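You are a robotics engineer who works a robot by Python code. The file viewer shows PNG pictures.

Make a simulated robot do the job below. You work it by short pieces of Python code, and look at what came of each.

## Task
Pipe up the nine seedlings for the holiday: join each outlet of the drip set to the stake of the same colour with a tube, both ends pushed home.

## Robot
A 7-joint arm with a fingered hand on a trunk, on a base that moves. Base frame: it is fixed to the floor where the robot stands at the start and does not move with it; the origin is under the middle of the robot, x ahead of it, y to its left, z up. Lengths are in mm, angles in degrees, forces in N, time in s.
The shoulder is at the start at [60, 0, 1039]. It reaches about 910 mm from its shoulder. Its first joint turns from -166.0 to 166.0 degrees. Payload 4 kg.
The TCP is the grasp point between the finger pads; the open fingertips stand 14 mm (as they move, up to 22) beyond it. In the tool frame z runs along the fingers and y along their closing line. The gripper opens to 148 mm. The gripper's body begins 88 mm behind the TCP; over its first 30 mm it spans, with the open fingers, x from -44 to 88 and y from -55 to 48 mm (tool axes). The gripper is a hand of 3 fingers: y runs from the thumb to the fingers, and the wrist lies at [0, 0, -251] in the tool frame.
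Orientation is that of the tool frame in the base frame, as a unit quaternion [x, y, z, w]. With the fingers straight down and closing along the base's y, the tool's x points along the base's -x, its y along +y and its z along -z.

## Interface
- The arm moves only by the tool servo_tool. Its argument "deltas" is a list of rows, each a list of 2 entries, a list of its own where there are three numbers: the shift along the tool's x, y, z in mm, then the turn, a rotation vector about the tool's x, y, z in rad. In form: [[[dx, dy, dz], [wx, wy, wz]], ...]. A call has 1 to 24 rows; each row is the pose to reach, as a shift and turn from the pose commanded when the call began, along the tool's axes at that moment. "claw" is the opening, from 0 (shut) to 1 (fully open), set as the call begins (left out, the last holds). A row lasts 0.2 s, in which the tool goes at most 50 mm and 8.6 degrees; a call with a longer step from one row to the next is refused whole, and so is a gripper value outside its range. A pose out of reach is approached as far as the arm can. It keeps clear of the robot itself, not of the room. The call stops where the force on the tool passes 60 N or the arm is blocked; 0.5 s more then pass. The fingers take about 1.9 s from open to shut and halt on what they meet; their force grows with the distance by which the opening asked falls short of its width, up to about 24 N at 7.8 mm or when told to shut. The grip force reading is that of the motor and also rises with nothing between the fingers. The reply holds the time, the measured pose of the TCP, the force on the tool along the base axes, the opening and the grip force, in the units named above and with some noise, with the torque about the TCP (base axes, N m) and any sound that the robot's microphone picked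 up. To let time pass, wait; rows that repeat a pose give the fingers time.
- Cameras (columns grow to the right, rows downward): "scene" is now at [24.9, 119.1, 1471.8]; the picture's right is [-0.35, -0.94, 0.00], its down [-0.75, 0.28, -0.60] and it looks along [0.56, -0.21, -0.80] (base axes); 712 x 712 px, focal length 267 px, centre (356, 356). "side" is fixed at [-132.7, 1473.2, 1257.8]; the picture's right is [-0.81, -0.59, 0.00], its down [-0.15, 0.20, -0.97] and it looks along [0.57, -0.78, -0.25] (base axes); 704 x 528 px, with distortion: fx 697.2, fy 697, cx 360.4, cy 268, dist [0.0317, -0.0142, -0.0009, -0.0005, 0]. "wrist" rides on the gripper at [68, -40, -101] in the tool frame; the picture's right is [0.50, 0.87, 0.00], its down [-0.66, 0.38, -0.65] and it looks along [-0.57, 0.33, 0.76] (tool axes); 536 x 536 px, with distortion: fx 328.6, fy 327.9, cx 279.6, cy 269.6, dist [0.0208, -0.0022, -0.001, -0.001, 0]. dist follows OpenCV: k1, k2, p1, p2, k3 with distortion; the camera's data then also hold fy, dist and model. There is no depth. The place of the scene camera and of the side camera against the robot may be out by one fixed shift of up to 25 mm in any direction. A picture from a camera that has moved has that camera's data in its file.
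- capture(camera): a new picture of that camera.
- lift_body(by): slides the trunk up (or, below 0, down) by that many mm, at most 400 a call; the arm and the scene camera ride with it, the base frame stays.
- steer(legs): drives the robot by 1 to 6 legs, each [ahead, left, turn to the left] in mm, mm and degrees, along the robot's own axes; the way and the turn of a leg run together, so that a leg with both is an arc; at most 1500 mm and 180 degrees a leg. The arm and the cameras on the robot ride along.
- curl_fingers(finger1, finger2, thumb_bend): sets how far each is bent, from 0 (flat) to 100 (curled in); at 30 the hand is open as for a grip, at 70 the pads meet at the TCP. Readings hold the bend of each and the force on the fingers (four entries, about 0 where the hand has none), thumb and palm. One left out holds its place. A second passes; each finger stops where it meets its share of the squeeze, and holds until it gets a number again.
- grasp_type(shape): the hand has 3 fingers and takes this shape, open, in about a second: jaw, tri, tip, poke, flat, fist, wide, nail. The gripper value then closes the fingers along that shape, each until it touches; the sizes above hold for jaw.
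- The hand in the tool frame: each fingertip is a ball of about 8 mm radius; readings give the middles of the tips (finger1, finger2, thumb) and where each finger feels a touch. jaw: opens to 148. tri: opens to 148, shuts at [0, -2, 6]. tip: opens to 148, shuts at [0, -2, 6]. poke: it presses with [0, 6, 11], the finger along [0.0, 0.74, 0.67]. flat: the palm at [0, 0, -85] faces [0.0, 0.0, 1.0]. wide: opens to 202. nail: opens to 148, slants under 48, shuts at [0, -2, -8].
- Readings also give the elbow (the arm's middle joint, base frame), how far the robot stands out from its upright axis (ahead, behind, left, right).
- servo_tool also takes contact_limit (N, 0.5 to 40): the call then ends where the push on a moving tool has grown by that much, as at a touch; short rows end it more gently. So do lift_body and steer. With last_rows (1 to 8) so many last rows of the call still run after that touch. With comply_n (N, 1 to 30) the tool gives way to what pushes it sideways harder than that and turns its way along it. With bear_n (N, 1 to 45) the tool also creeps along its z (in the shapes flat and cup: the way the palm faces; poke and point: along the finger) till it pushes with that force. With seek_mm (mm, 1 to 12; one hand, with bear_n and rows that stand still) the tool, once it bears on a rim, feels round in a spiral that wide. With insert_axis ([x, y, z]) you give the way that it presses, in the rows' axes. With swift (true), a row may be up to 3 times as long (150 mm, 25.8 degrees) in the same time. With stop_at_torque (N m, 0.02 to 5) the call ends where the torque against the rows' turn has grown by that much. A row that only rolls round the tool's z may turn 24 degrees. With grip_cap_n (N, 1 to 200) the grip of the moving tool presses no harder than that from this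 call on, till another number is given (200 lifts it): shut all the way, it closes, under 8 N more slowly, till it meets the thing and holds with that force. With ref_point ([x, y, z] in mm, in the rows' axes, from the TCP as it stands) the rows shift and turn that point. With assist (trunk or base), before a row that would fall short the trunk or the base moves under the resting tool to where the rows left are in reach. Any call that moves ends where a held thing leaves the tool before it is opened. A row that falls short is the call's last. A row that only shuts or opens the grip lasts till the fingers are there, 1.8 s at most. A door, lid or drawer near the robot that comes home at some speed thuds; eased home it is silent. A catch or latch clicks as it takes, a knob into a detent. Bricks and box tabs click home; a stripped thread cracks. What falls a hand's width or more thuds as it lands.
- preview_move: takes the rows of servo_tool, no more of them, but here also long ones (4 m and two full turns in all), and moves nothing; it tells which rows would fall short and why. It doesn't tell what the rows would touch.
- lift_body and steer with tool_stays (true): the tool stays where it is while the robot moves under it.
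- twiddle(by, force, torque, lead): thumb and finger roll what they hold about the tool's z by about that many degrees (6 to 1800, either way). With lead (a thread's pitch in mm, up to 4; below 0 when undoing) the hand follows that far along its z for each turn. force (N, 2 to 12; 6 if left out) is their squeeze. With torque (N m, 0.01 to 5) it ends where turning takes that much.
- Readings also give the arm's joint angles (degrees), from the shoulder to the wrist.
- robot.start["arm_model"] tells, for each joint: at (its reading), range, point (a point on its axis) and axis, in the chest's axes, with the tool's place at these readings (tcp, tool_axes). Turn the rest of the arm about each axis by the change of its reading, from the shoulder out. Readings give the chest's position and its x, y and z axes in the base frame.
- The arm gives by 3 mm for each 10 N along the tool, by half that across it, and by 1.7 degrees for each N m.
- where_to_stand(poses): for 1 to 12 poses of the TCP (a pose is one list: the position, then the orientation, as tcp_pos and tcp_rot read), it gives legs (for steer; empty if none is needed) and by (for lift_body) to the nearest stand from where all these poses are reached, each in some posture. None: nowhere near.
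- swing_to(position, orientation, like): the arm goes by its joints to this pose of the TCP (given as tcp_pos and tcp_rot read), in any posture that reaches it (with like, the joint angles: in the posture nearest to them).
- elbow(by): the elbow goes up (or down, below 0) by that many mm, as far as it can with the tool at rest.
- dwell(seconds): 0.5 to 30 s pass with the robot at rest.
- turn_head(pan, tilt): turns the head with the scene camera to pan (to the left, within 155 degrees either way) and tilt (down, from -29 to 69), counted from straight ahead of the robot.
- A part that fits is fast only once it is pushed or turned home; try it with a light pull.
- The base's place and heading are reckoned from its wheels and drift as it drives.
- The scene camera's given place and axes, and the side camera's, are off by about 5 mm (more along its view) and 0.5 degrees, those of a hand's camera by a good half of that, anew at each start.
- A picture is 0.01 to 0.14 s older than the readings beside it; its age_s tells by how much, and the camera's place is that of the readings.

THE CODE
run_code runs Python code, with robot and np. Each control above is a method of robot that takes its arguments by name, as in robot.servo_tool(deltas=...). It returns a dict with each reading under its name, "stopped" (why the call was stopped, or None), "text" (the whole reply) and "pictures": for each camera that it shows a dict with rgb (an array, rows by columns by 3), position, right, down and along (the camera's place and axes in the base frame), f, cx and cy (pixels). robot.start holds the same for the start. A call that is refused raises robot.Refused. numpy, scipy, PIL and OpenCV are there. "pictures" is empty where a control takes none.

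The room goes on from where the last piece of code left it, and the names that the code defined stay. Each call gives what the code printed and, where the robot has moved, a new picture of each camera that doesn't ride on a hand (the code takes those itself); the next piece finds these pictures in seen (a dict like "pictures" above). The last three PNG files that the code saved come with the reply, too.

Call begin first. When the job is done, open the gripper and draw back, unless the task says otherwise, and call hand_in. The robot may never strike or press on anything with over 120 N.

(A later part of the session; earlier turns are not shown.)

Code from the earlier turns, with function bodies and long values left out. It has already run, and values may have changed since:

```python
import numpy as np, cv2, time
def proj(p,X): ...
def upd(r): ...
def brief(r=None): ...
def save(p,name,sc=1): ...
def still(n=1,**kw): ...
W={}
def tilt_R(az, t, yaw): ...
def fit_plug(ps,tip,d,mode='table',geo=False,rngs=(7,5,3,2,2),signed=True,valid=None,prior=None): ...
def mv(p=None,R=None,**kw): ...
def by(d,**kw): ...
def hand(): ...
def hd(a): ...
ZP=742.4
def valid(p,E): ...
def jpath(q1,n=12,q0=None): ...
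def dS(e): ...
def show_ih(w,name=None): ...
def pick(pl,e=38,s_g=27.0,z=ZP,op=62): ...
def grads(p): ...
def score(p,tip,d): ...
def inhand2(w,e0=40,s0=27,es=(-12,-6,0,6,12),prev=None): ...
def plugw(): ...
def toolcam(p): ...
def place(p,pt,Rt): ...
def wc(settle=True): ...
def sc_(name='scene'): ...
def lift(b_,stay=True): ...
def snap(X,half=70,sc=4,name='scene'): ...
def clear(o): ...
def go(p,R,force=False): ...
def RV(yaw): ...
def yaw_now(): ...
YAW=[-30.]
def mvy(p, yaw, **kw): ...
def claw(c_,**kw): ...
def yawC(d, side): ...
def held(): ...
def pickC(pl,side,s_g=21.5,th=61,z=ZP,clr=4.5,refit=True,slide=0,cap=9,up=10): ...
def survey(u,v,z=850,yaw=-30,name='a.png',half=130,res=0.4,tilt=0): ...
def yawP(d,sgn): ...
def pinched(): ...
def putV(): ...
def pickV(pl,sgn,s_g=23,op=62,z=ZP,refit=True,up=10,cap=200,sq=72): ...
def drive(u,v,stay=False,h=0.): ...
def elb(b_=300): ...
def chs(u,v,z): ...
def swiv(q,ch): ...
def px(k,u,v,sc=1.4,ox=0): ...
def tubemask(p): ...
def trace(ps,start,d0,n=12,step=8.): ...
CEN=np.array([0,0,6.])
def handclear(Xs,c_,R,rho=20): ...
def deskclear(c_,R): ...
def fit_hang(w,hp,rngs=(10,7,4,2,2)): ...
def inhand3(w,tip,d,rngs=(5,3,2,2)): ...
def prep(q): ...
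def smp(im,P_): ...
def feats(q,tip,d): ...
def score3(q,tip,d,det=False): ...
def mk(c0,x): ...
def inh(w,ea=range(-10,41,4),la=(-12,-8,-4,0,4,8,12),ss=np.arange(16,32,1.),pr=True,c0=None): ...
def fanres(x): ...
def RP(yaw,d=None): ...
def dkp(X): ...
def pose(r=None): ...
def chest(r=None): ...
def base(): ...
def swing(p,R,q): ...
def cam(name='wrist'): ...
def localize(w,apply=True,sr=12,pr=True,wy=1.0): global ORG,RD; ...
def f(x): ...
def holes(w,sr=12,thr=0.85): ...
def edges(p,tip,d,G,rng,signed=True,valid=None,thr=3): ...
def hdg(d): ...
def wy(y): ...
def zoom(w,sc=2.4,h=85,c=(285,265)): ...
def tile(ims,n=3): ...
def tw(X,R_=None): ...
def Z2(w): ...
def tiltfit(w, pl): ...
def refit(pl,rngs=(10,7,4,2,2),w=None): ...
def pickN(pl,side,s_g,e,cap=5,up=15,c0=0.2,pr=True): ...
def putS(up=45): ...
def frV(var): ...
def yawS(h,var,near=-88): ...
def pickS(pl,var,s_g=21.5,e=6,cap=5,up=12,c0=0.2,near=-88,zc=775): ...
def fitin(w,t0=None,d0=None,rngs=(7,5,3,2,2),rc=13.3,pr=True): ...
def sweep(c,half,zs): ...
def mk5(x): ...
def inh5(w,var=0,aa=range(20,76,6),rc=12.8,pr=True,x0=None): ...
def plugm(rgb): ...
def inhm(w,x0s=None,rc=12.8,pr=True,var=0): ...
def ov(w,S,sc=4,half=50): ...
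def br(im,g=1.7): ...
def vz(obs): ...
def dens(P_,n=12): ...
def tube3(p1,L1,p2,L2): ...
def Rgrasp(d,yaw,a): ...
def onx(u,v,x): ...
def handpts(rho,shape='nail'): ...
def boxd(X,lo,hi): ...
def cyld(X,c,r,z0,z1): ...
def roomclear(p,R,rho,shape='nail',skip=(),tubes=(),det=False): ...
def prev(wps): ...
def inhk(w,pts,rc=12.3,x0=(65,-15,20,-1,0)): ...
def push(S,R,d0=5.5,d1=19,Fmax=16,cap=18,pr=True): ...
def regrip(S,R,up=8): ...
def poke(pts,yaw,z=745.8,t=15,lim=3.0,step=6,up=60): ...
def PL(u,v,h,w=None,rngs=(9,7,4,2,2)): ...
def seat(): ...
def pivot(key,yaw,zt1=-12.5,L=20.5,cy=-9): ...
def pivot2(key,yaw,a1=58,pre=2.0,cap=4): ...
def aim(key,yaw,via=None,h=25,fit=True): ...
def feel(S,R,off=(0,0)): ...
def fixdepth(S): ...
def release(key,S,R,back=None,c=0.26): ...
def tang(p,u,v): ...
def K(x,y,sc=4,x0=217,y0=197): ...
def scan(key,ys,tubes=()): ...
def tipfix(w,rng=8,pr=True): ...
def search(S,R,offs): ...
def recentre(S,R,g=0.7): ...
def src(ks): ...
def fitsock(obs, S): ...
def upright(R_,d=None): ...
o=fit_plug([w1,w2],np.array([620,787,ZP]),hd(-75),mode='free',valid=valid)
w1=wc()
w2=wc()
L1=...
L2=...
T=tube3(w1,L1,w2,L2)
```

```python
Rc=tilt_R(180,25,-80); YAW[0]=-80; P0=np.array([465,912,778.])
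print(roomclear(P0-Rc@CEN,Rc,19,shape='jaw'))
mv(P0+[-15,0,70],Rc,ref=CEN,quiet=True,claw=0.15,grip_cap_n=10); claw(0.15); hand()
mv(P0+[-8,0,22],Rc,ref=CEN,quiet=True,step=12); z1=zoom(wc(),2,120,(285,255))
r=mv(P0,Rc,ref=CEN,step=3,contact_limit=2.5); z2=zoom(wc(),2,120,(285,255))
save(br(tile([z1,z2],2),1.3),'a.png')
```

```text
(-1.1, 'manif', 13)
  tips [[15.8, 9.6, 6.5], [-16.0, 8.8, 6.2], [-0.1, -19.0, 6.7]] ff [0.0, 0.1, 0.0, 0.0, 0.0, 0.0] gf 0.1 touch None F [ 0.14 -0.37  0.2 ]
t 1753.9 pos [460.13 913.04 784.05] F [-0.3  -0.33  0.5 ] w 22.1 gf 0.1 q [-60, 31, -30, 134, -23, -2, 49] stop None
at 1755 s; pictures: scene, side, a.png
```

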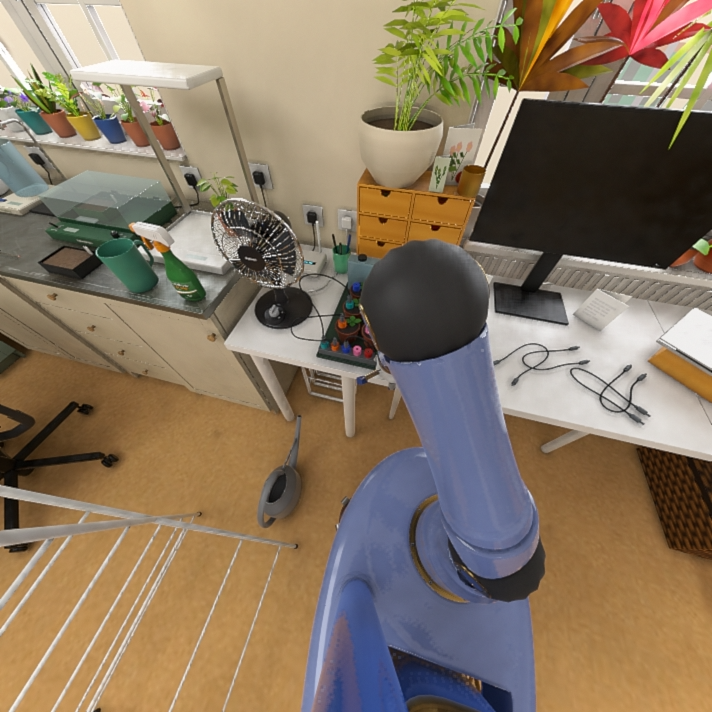

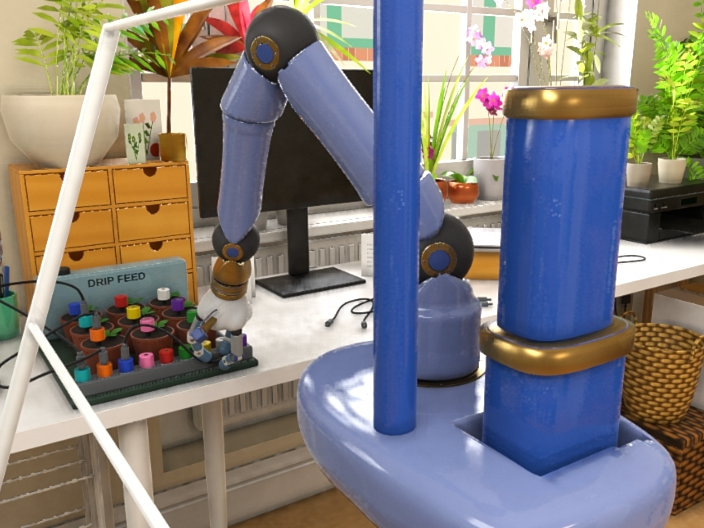

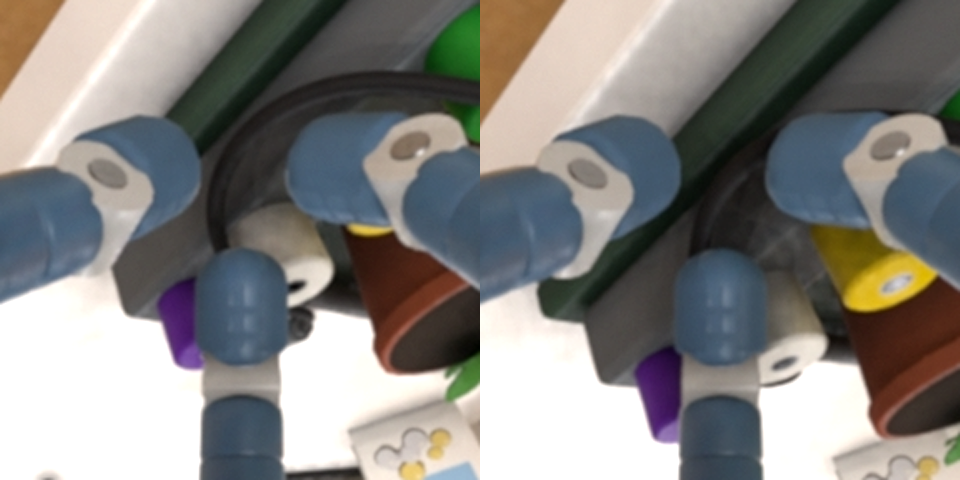

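```python
mv(P0+[-15,0,80],Rc,ref=CEN,quiet=True)
mv(P0+[-15,0,100],RV(-80),ref=CEN,quiet=True); elb(150)
mvy(P0+[-15,0,100],78,quiet=False)
Rc=tilt_R(180,20,78); P0=np.array([463,918,777.])
print(roomclear(P0-Rc@CEN,Rc,19,shape='jaw'))
mv(P0+[-8,0,28],Rc,ref=CEN,quiet=False,step=20); w=wc(); localize(w); z1=zoom(w,2,120,(285,255))
save(br(z1,1.3),'a.png')
```

```text
t 1759.0 pos [451.53 911.43 884.35] F [-0.11  0.28  0.  ] w 22.6 gf 0.0 q [-35, 20, -11, 113, 5, 48, 10] stop None 
t 1764.7 pos [449.87 911.   879.15] F [ 0.68 -0.38  0.9 ] w 22.6 gf 0.0 q [-9, 21, 19, 114, -10, 47, -135] stop None 
(-3.4, 'manif', 26)
t 1766.0 pos [455.41 919.15 811.05] F [ 0.22 -0.02 -0.8 ] w 22.6 gf 0.0 q [-36, 22, -5, 131, -42, 13, -97] stop None 
loc n 3 shift [ 0.91 -0.11 -0.96 -0.21] res 0.59
at 1766 s; pictures: scene, side, a.png
```

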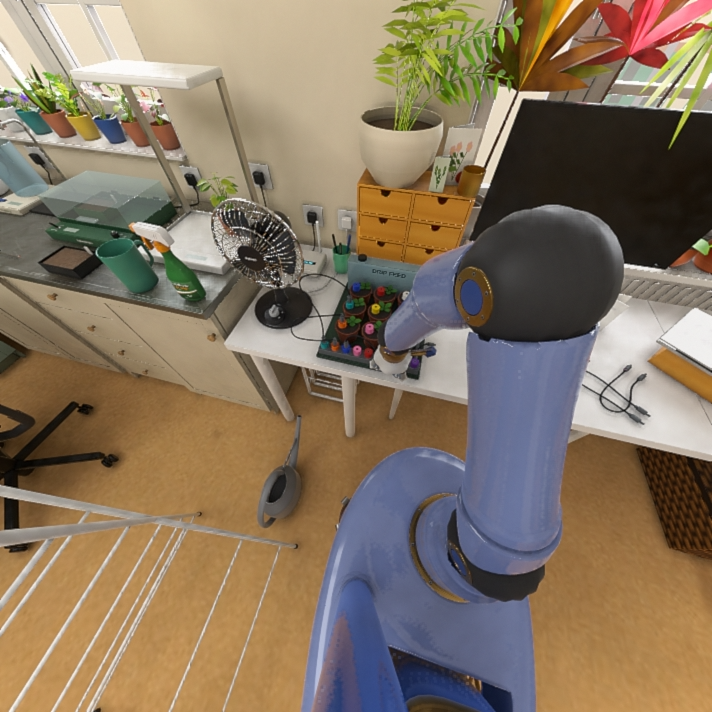

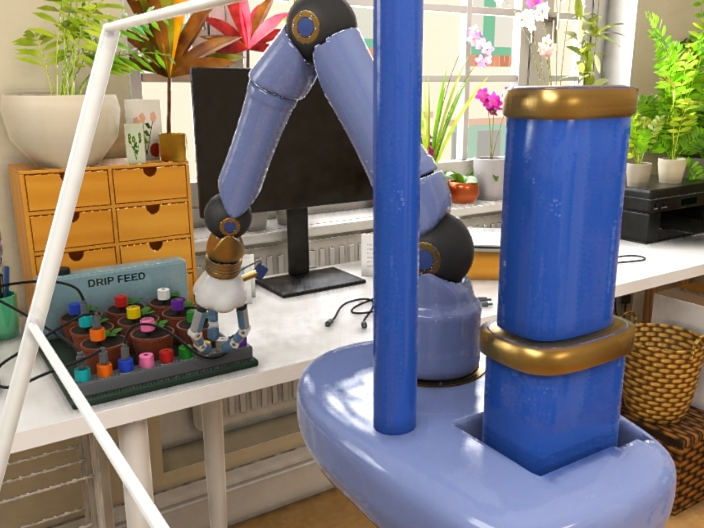

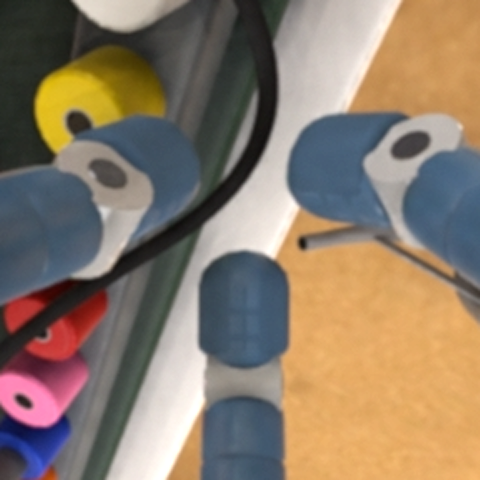

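```python
P0=np.array([463,918,779.])
r=mv(P0,Rc,ref=CEN,step=3,contact_limit=2.5); z1=zoom(wc(),2,120,(285,255))
still(6,claw=0,grip_cap_n=10); hand(); z2=zoom(wc(),2,120,(285,255))
by([-3,0,15],step=5,quiet=True); z3=zoom(wc(),2,120,(285,255))
save(br(tile([z1,z2,z3],3),1.2),'a.png')
```

```text
t 1768.8 pos [462.47 917.76 785.81] F [-0.59 -2.06  0.  ] w 22.5 gf 0.0 q [-40, 28, -10, 130, -45, 8, -92] stop None 
  tips [[5.4, 3.8, 8.0], [-7.8, 5.5, 7.6], [-0.4, -7.6, 8.2]] ff [0.0, 0.0, 0.1, 0.1, 0.0, 0.0] gf 9.8 touch None F [0.06 1.21 0.2 ]
at 1775 s; pictures: scene, side, a.png
```

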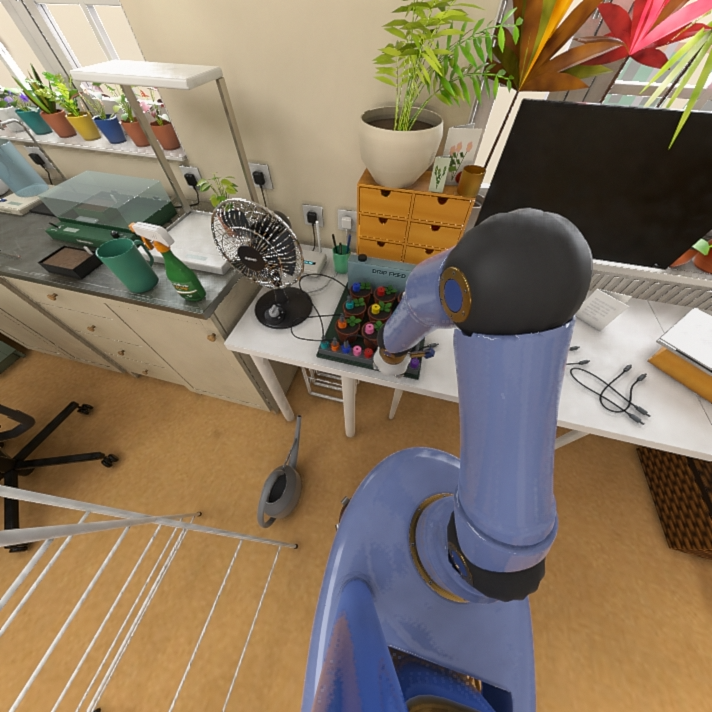

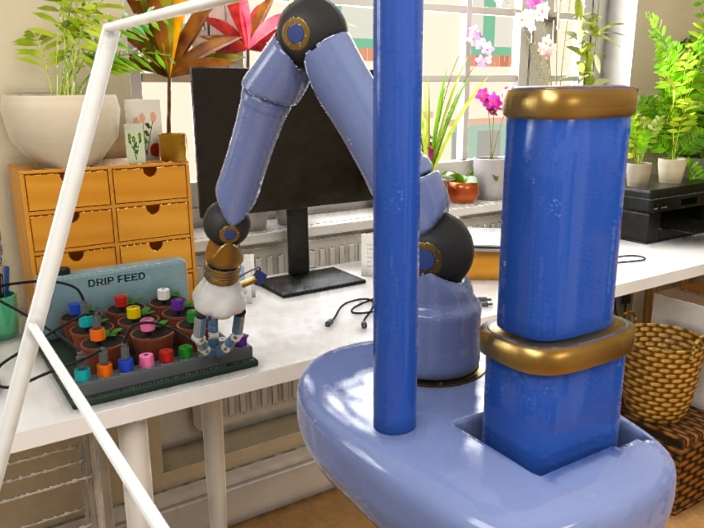

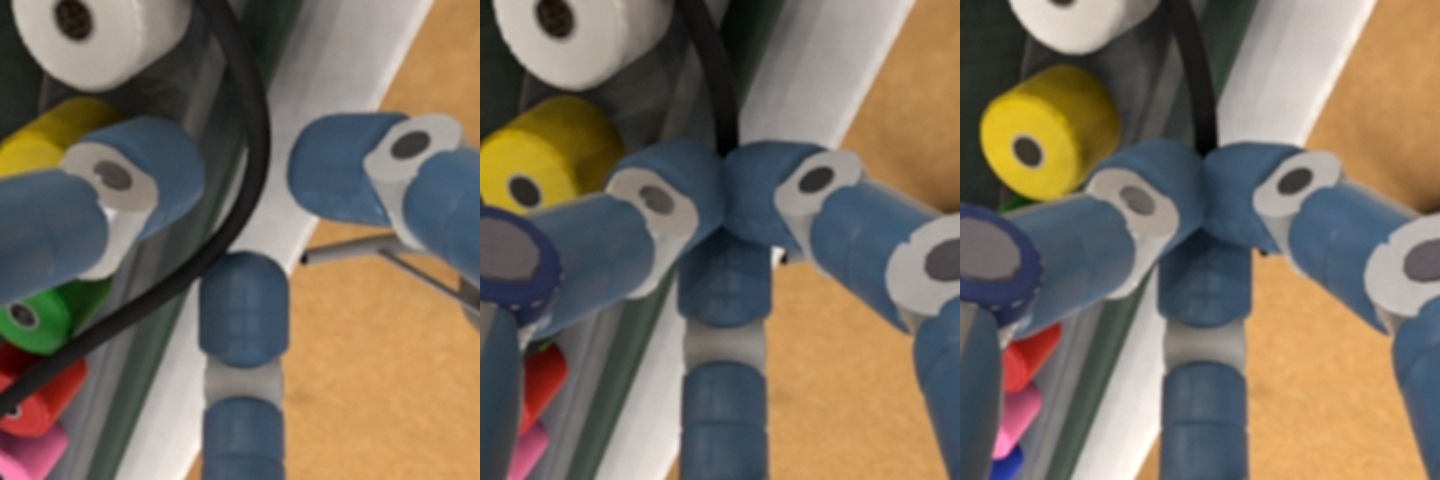

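```python
claw(0.15); claw(0.15)
P0=np.array([459.5,916,767.])
mv(P0+[0,0,14],Rc,ref=CEN,step=5,quiet=True)
r=mv(P0,Rc,ref=CEN,step=3,contact_limit=2.5); z1=zoom(wc(),2,120,(285,255))
still(6,claw=0,grip_cap_n=10); hand(); z2=zoom(wc(),2,120,(285,255))
by([-3,0,30],step=5,quiet=True); z3=zoom(wc(),2,120,(285,255))
save(br(tile([z1,z2,z3],3),1.2),'a.png')
```

```text
t 1780.3 pos [456.69 916.36 775.01] F [-2.45  0.76  1.2 ] w 21.1 gf 0.1 q [-44, 29, -14, 131, -46, 5, -89] stop stopped in row 5: the force on the tool changed by as much as was asked; the commanded pose now lies on the row's line, as far along as the tool got 
  tips [[5.3, 5.4, 8.4], [-5.4, 3.1, 8.3], [-0.6, -4.0, 7.7]] ff [0.0, 0.0, 0.0, 0.0, 0.0, 0.0] gf 9.6 touch None F [0.3  0.33 0.  ]
at 1787 s; pictures: scene, side, a.png
```

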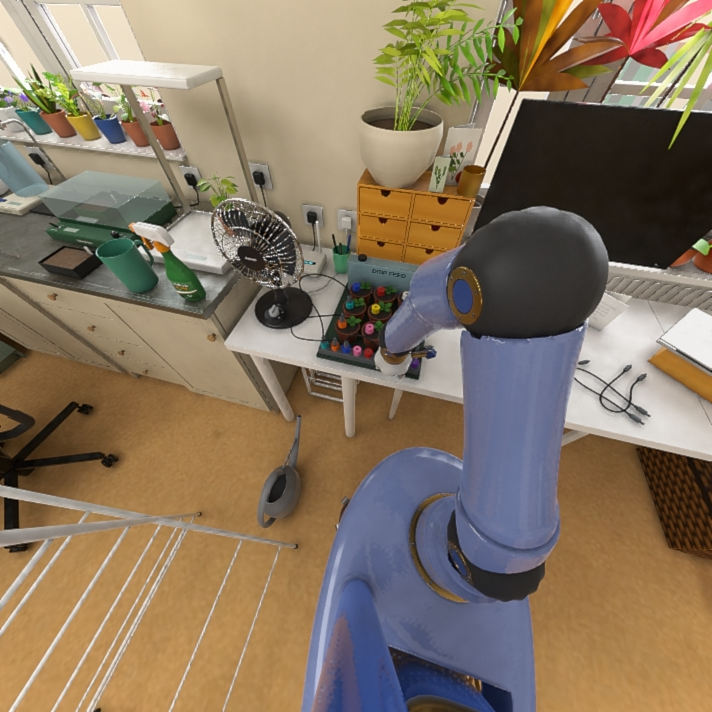

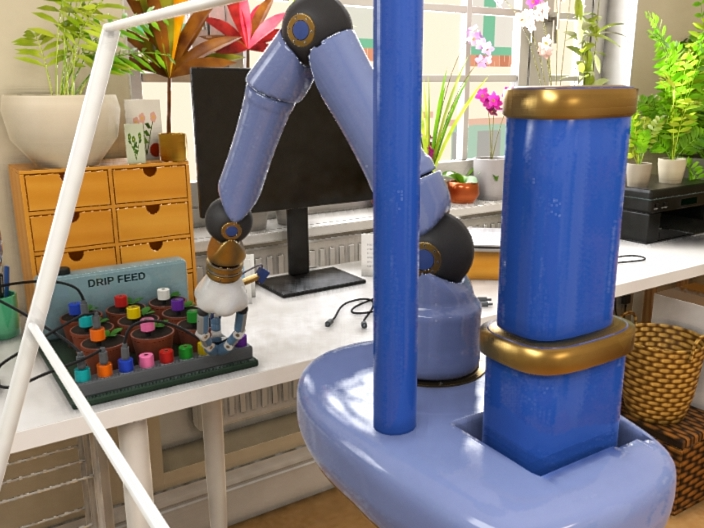

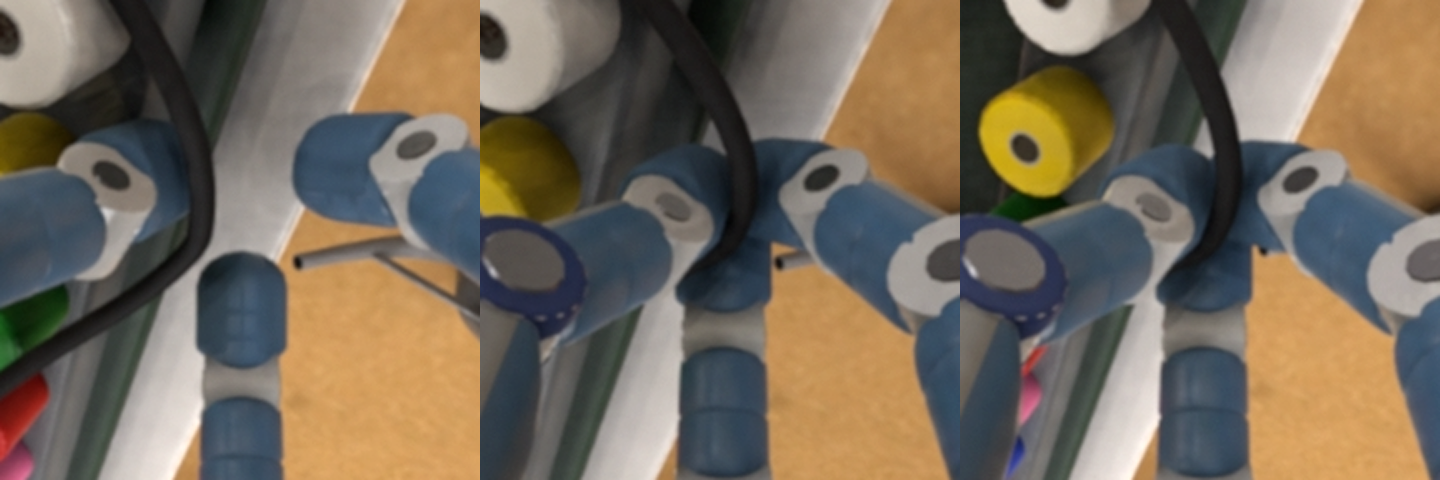

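```python
r=mv([465,885,860],Rc,ref=CEN,step=5,contact_limit=3); a1=snap([490,880,800],120,3,'side')
if not r['stopped']: r=mv([455,860,920],Rc,ref=CEN,step=5,contact_limit=3)
a2=snap([490,880,800],120,3,'side'); save(tile([a1,a2],2),'a.png'); save(wc(),'b.png',1.3)
```

```text
t 1790.3 pos [463.25 885.32 865.71] F [0.22 1.91 0.  ] w 0.2 gf 10.2 q [-20, 13, 7, 131, -31, 20, -114] stop None 
t 1792.3 pos [460.19 879.4  876.61] F [ 1.08  2.46 -1.  ] w 0.2 gf 10.5 q [-18, 11, 8, 131, -28, 22, -117] stop stopped in row 5: the force on the tool changed by as much as was asked; the commanded pose now lies on the row's line, as far along as the tool got
at 1793 s; pictures: scene, side, a.png, b.png
```

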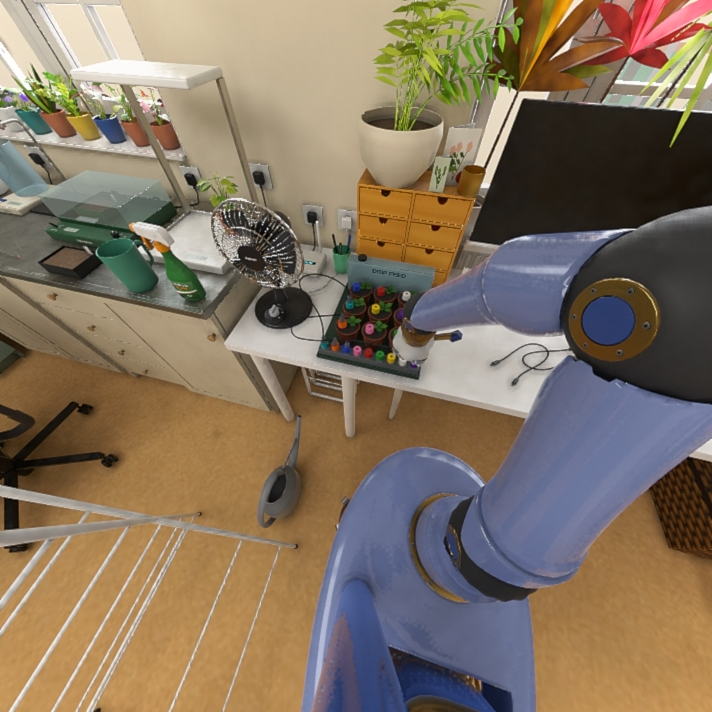

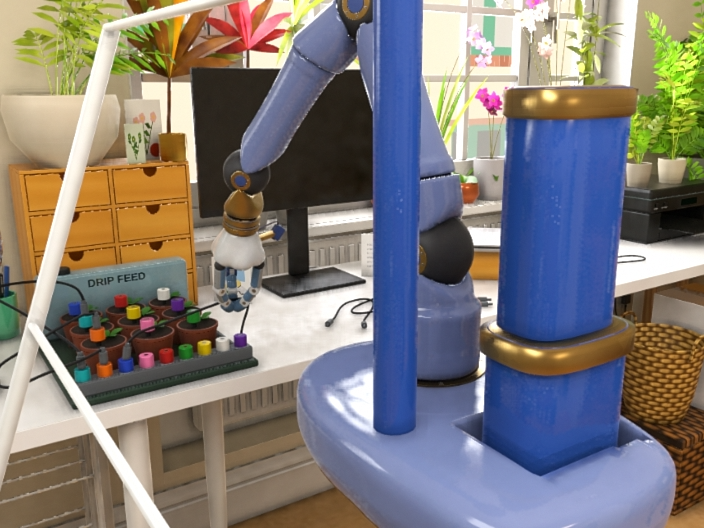

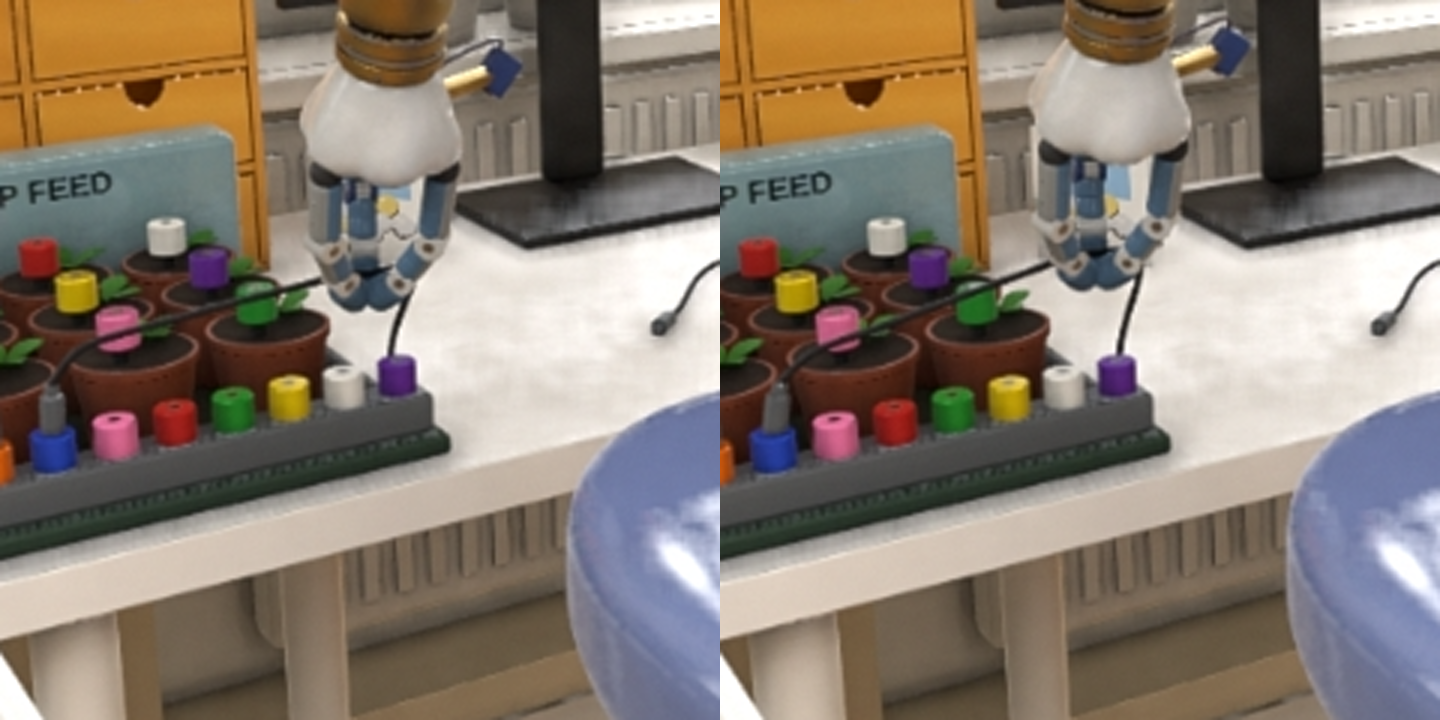

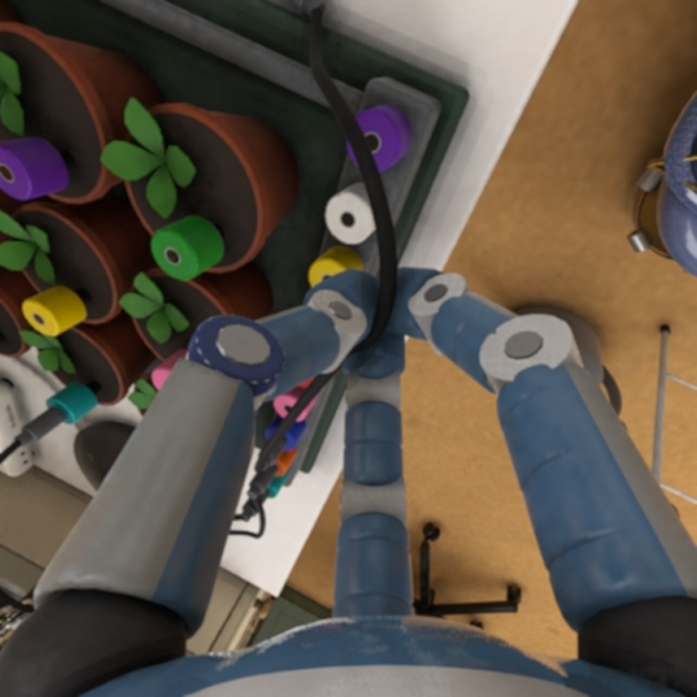

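```python
r=mv([462,895,872],Rc,ref=CEN,step=5,quiet=True)
r=mv([455,935,935],Rc,ref=CEN,step=5,contact_limit=3); a1=snap([470,920,830],120,3,'side')
if not r['stopped']: r=mv([410,950,930],tilt_R(180,20,30),ref=CEN,step=5,astep=4,contact_limit=3); YAW[0]=30
a2=snap([470,920,830],120,3,'side'); save(tile([a1,a2],2),'a.png'); save(wc(),'b.png',1.3)
```

```text
t 1798.1 pos [453.67 935.05 941.61] F [ 0.3  -0.21 -0.9 ] w 0.2 gf 10.1 q [-22, 7, 14, 123, -22, 36, -117] stop None 
t 1802.1 pos [408.62 949.75 935.31] F [ 0.72  0.07 -1.2 ] w 0.2 gf 9.7 q [-29, 3, 13, 128, -24, 36, -61] stop None
at 1803 s; pictures: scene, side, a.png, b.png
```

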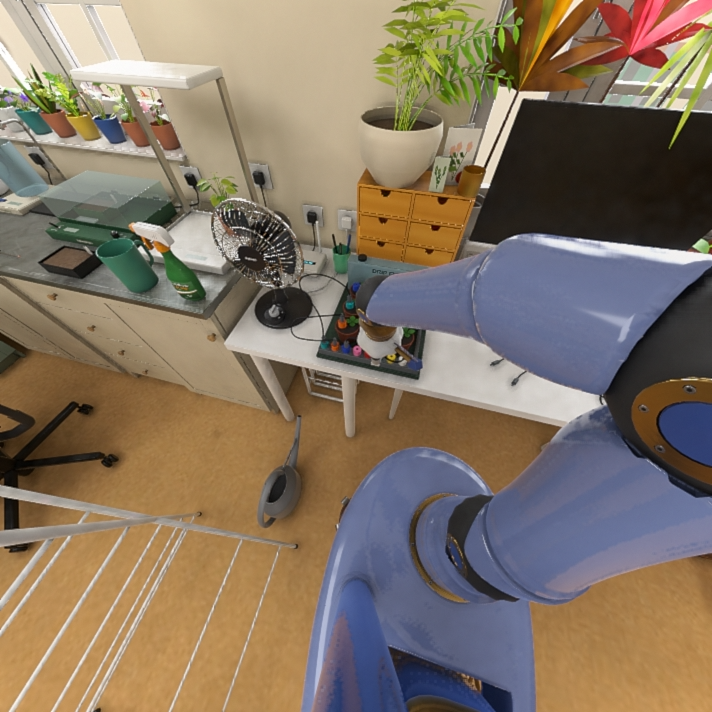

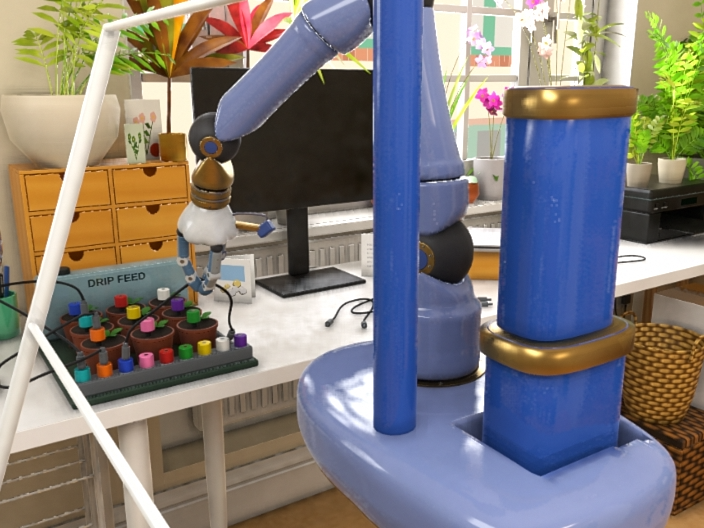

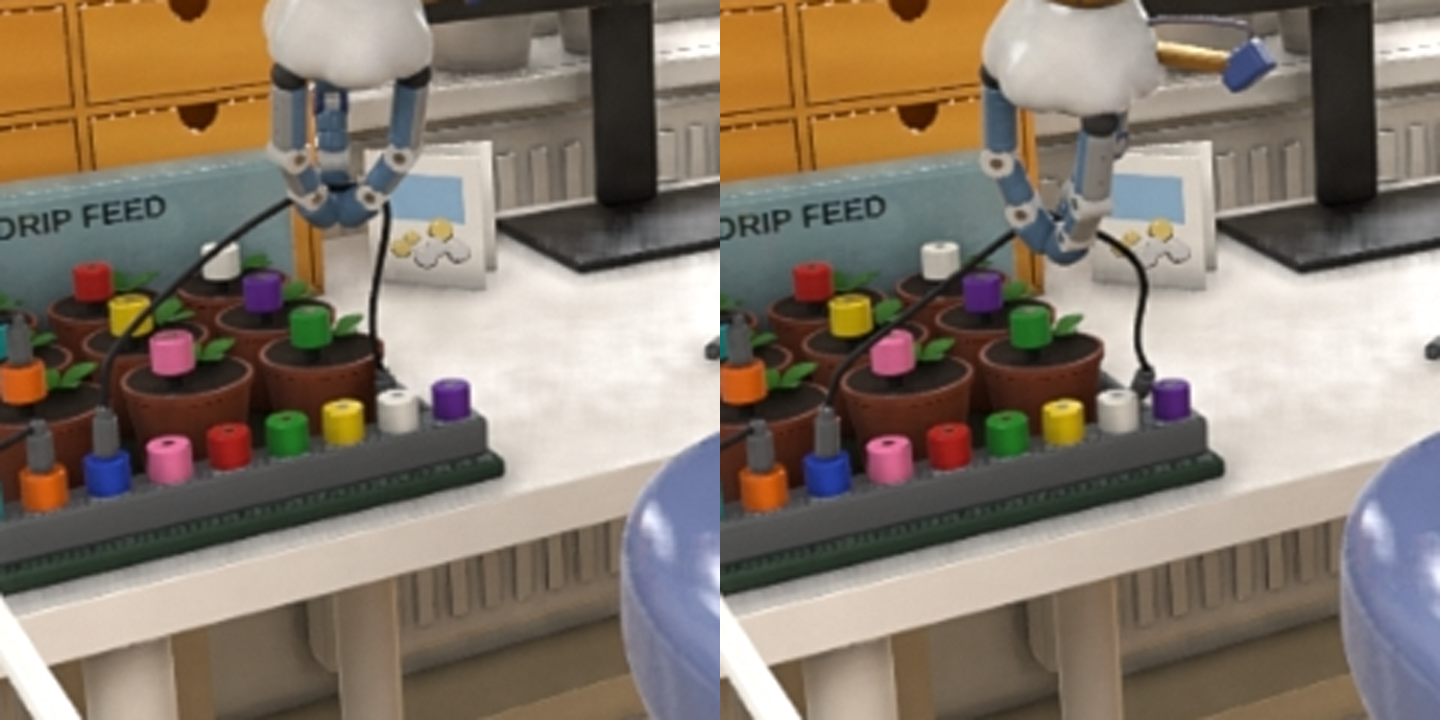

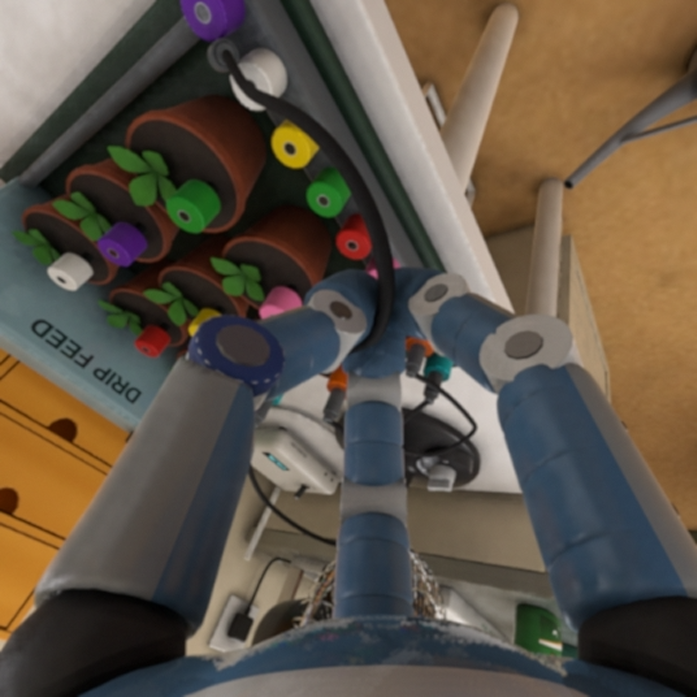

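```python
r=mv([440,975,975],None,ref=CEN,step=5,astep=4,contact_limit=3); a1=snap([470,920,830],120,3,'side')
if not r['stopped']: r=mv([395,1000,965],tilt_R(180,15,0),ref=CEN,step=5,astep=4,contact_limit=3); YAW[0]=0
a2=snap([470,920,830],120,3,'side'); save(tile([a1,a2],2),'a.png'); save(wc(),'b.png',1.3)
```

```text
t 1805.6 pos [431.54 969.66 970.31] F [ 1.22  2.09 -3.4 ] w 0.2 gf 10.1 q [-28, 5, 13, 119, -21, 43, -65] stop stopped in row 11: the force on the tool changed by as much as was asked; the commanded pose now lies on the row's line, as far along as the tool got
at 1807 s; pictures: scene, side, a.png, b.png
```

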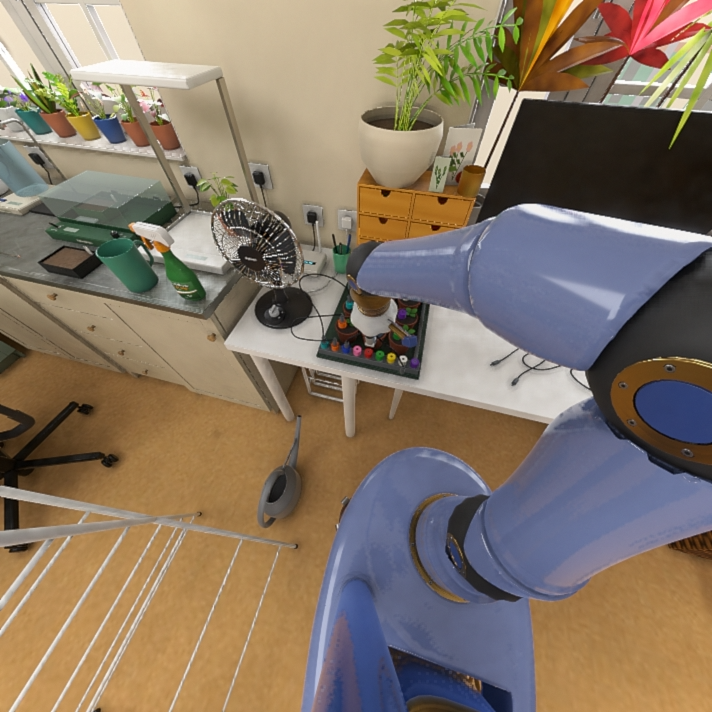

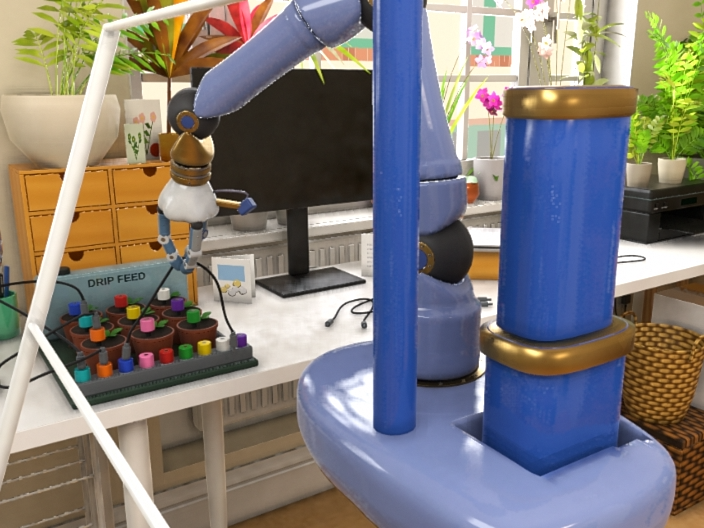

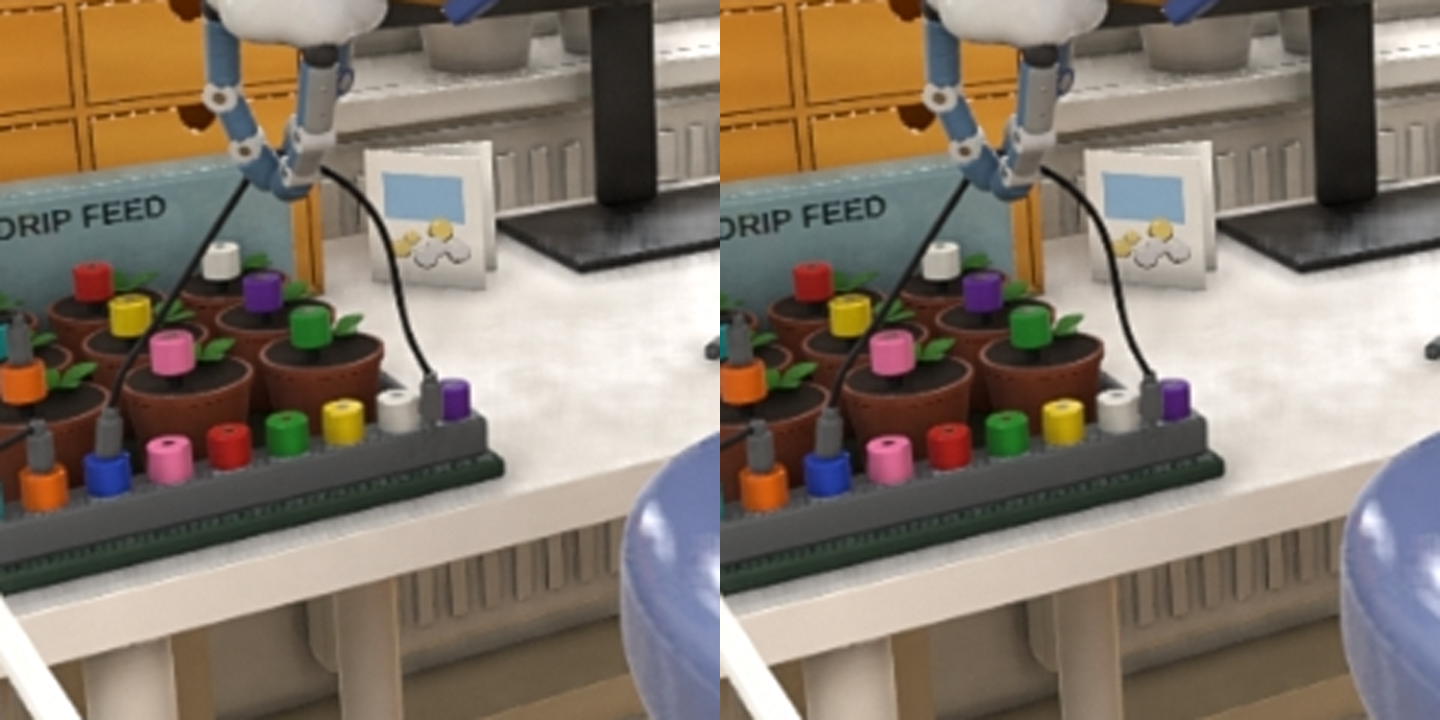

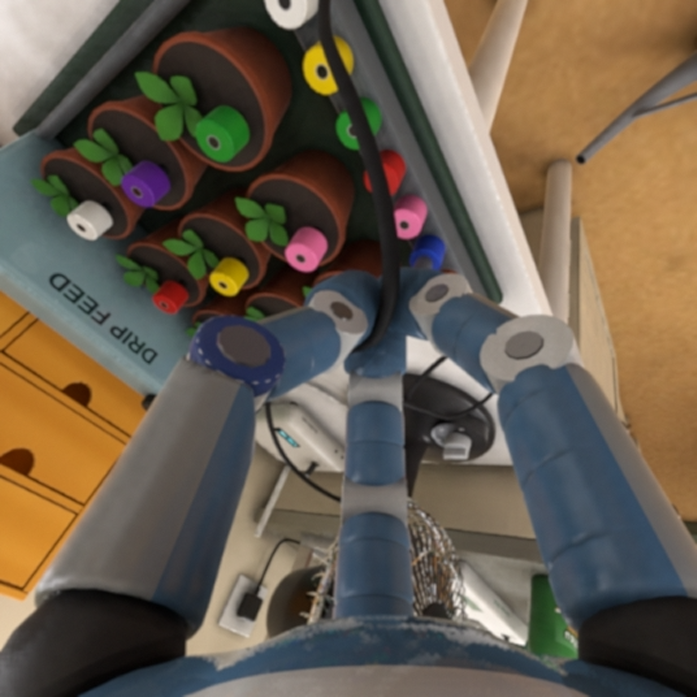

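```python
r=mv([425,985,935],None,ref=CEN,step=8,quiet=True)
r=mv([385,1000,900],tilt_R(180,10,-10),ref=CEN,step=5,astep=4,contact_limit=3); YAW[0]=-10
a1=snap([430,950,780],140,2.5,'side')
if not r['stopped']: r=mv([385,1000,790],RV(-20),ref=CEN,step=5,astep=4,contact_limit=3); YAW[0]=-20
a2=snap([430,950,780],140,2.5,'side'); save(tile([a1,a2],2),'a.png'); save(wc(),'b.png',1.3)
```

```text
t 1811.5 pos [384.   998.96 906.61] F [ 0.8  -0.12  0.2 ] w 0.2 gf 10.3 q [-34, 12, 12, 121, -15, 41, -23] stop None 
t 1817.5 pos [ 385.26 1000.42  797.11] F [ 0.16 -0.69  0.3 ] w 0.2 gf 9.9 q [-31, 30, 11, 118, -10, 33, -21] stop None
at 1819 s; pictures: scene, side, a.png, b.png
```

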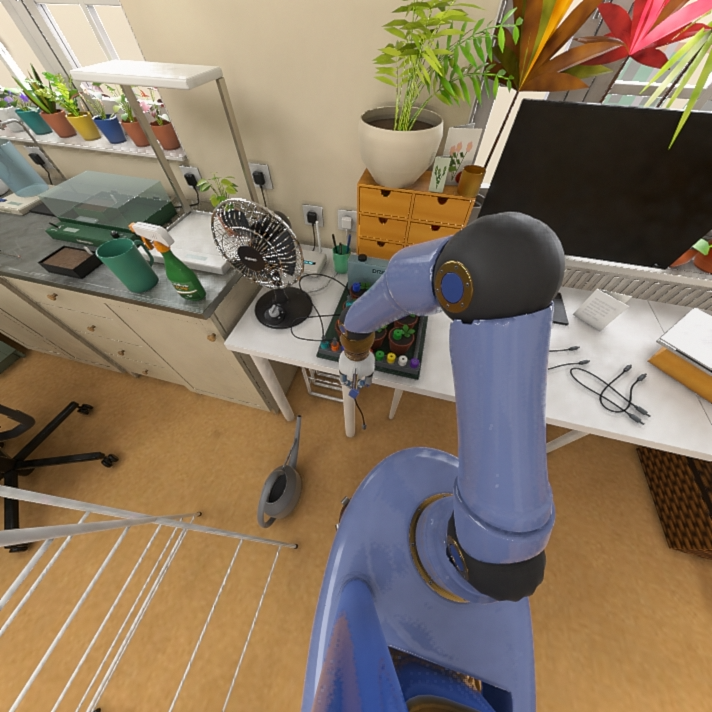

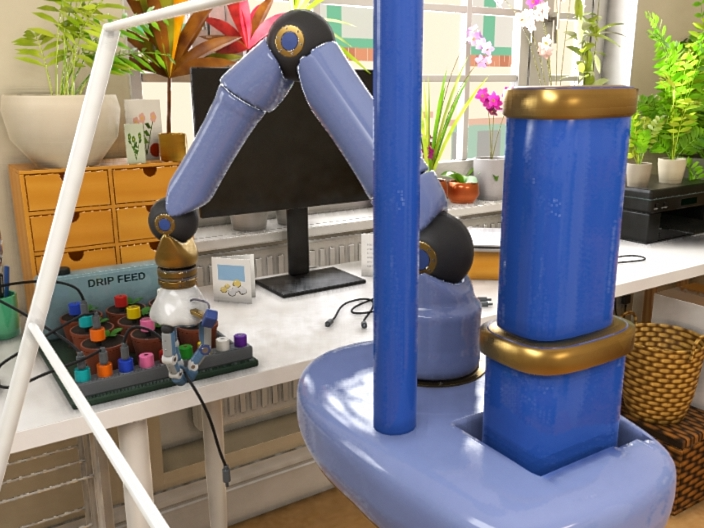

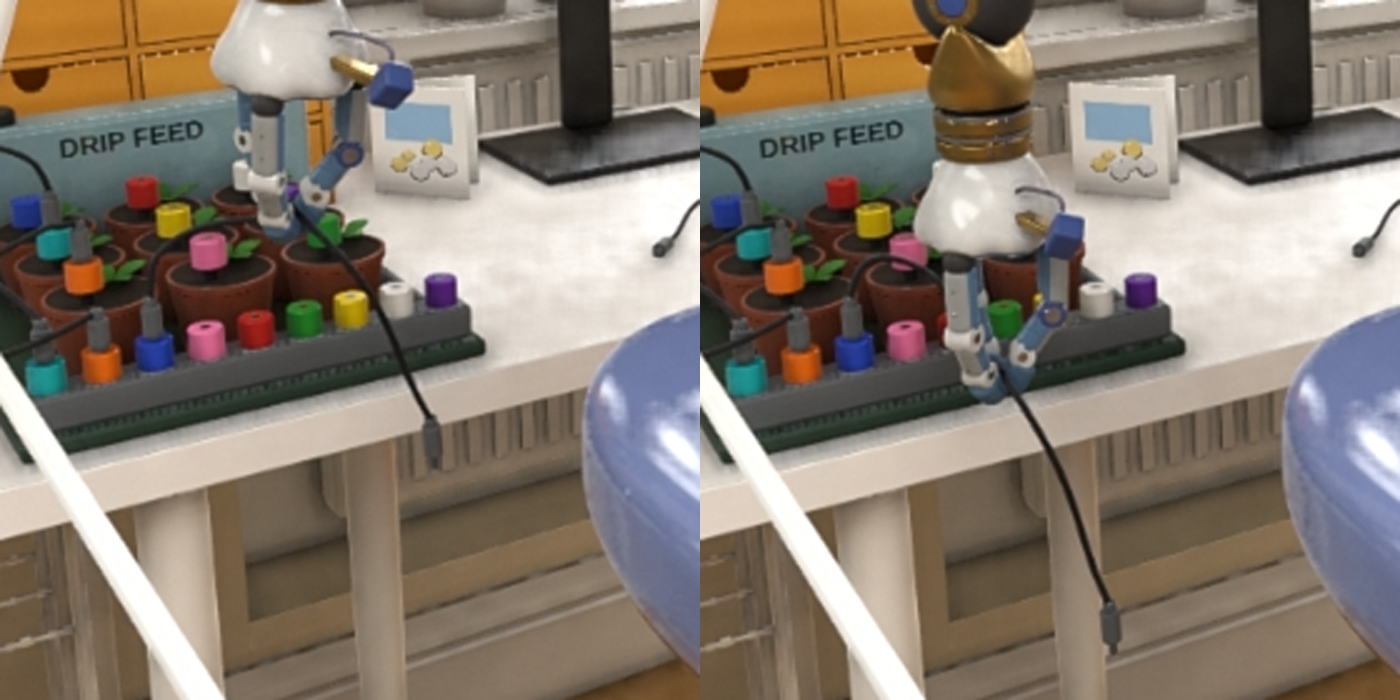

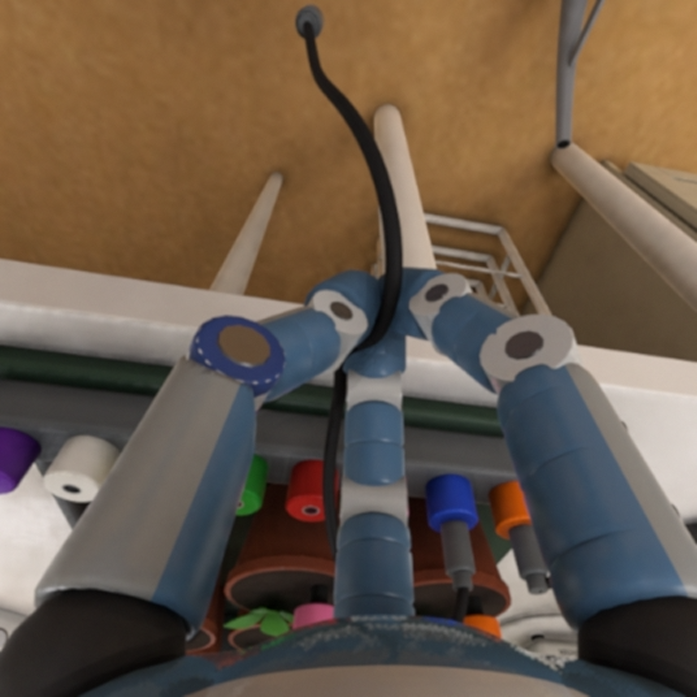

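```python
r=mv([400,990,772],RV(-20),ref=CEN,step=5,astep=4,contact_limit=3,quiet=True)
claw(0.3,grip_cap_n=200); claw(0.3); upd(robot.dwell(seconds=1))
r=by([-20,0,110],step=10,contact_limit=3); 
mvy([380,820,900],-20,quiet=True); upd(robot.dwell(seconds=3))
pS=cam('scene'); pD=cam('side')
save(tile([snap([430,950,680],70,5),snap([430,950,680],140,2.5,'side')],2),'a.png'); print(proj(pS,[430,950,680]),proj(pD,[430,950,680]))
```

```text
t 1830.5 pos [379.47 989.13 889.41] F [ 0.05 -0.41 -0.8 ] w 44.9 gf 0.0 q [-28, 17, 14, 117, -6, 46, -24] stop None 
[375.19 396.68] [208.23 417.37]
at 1835 s; pictures: scene, side, a.png
```

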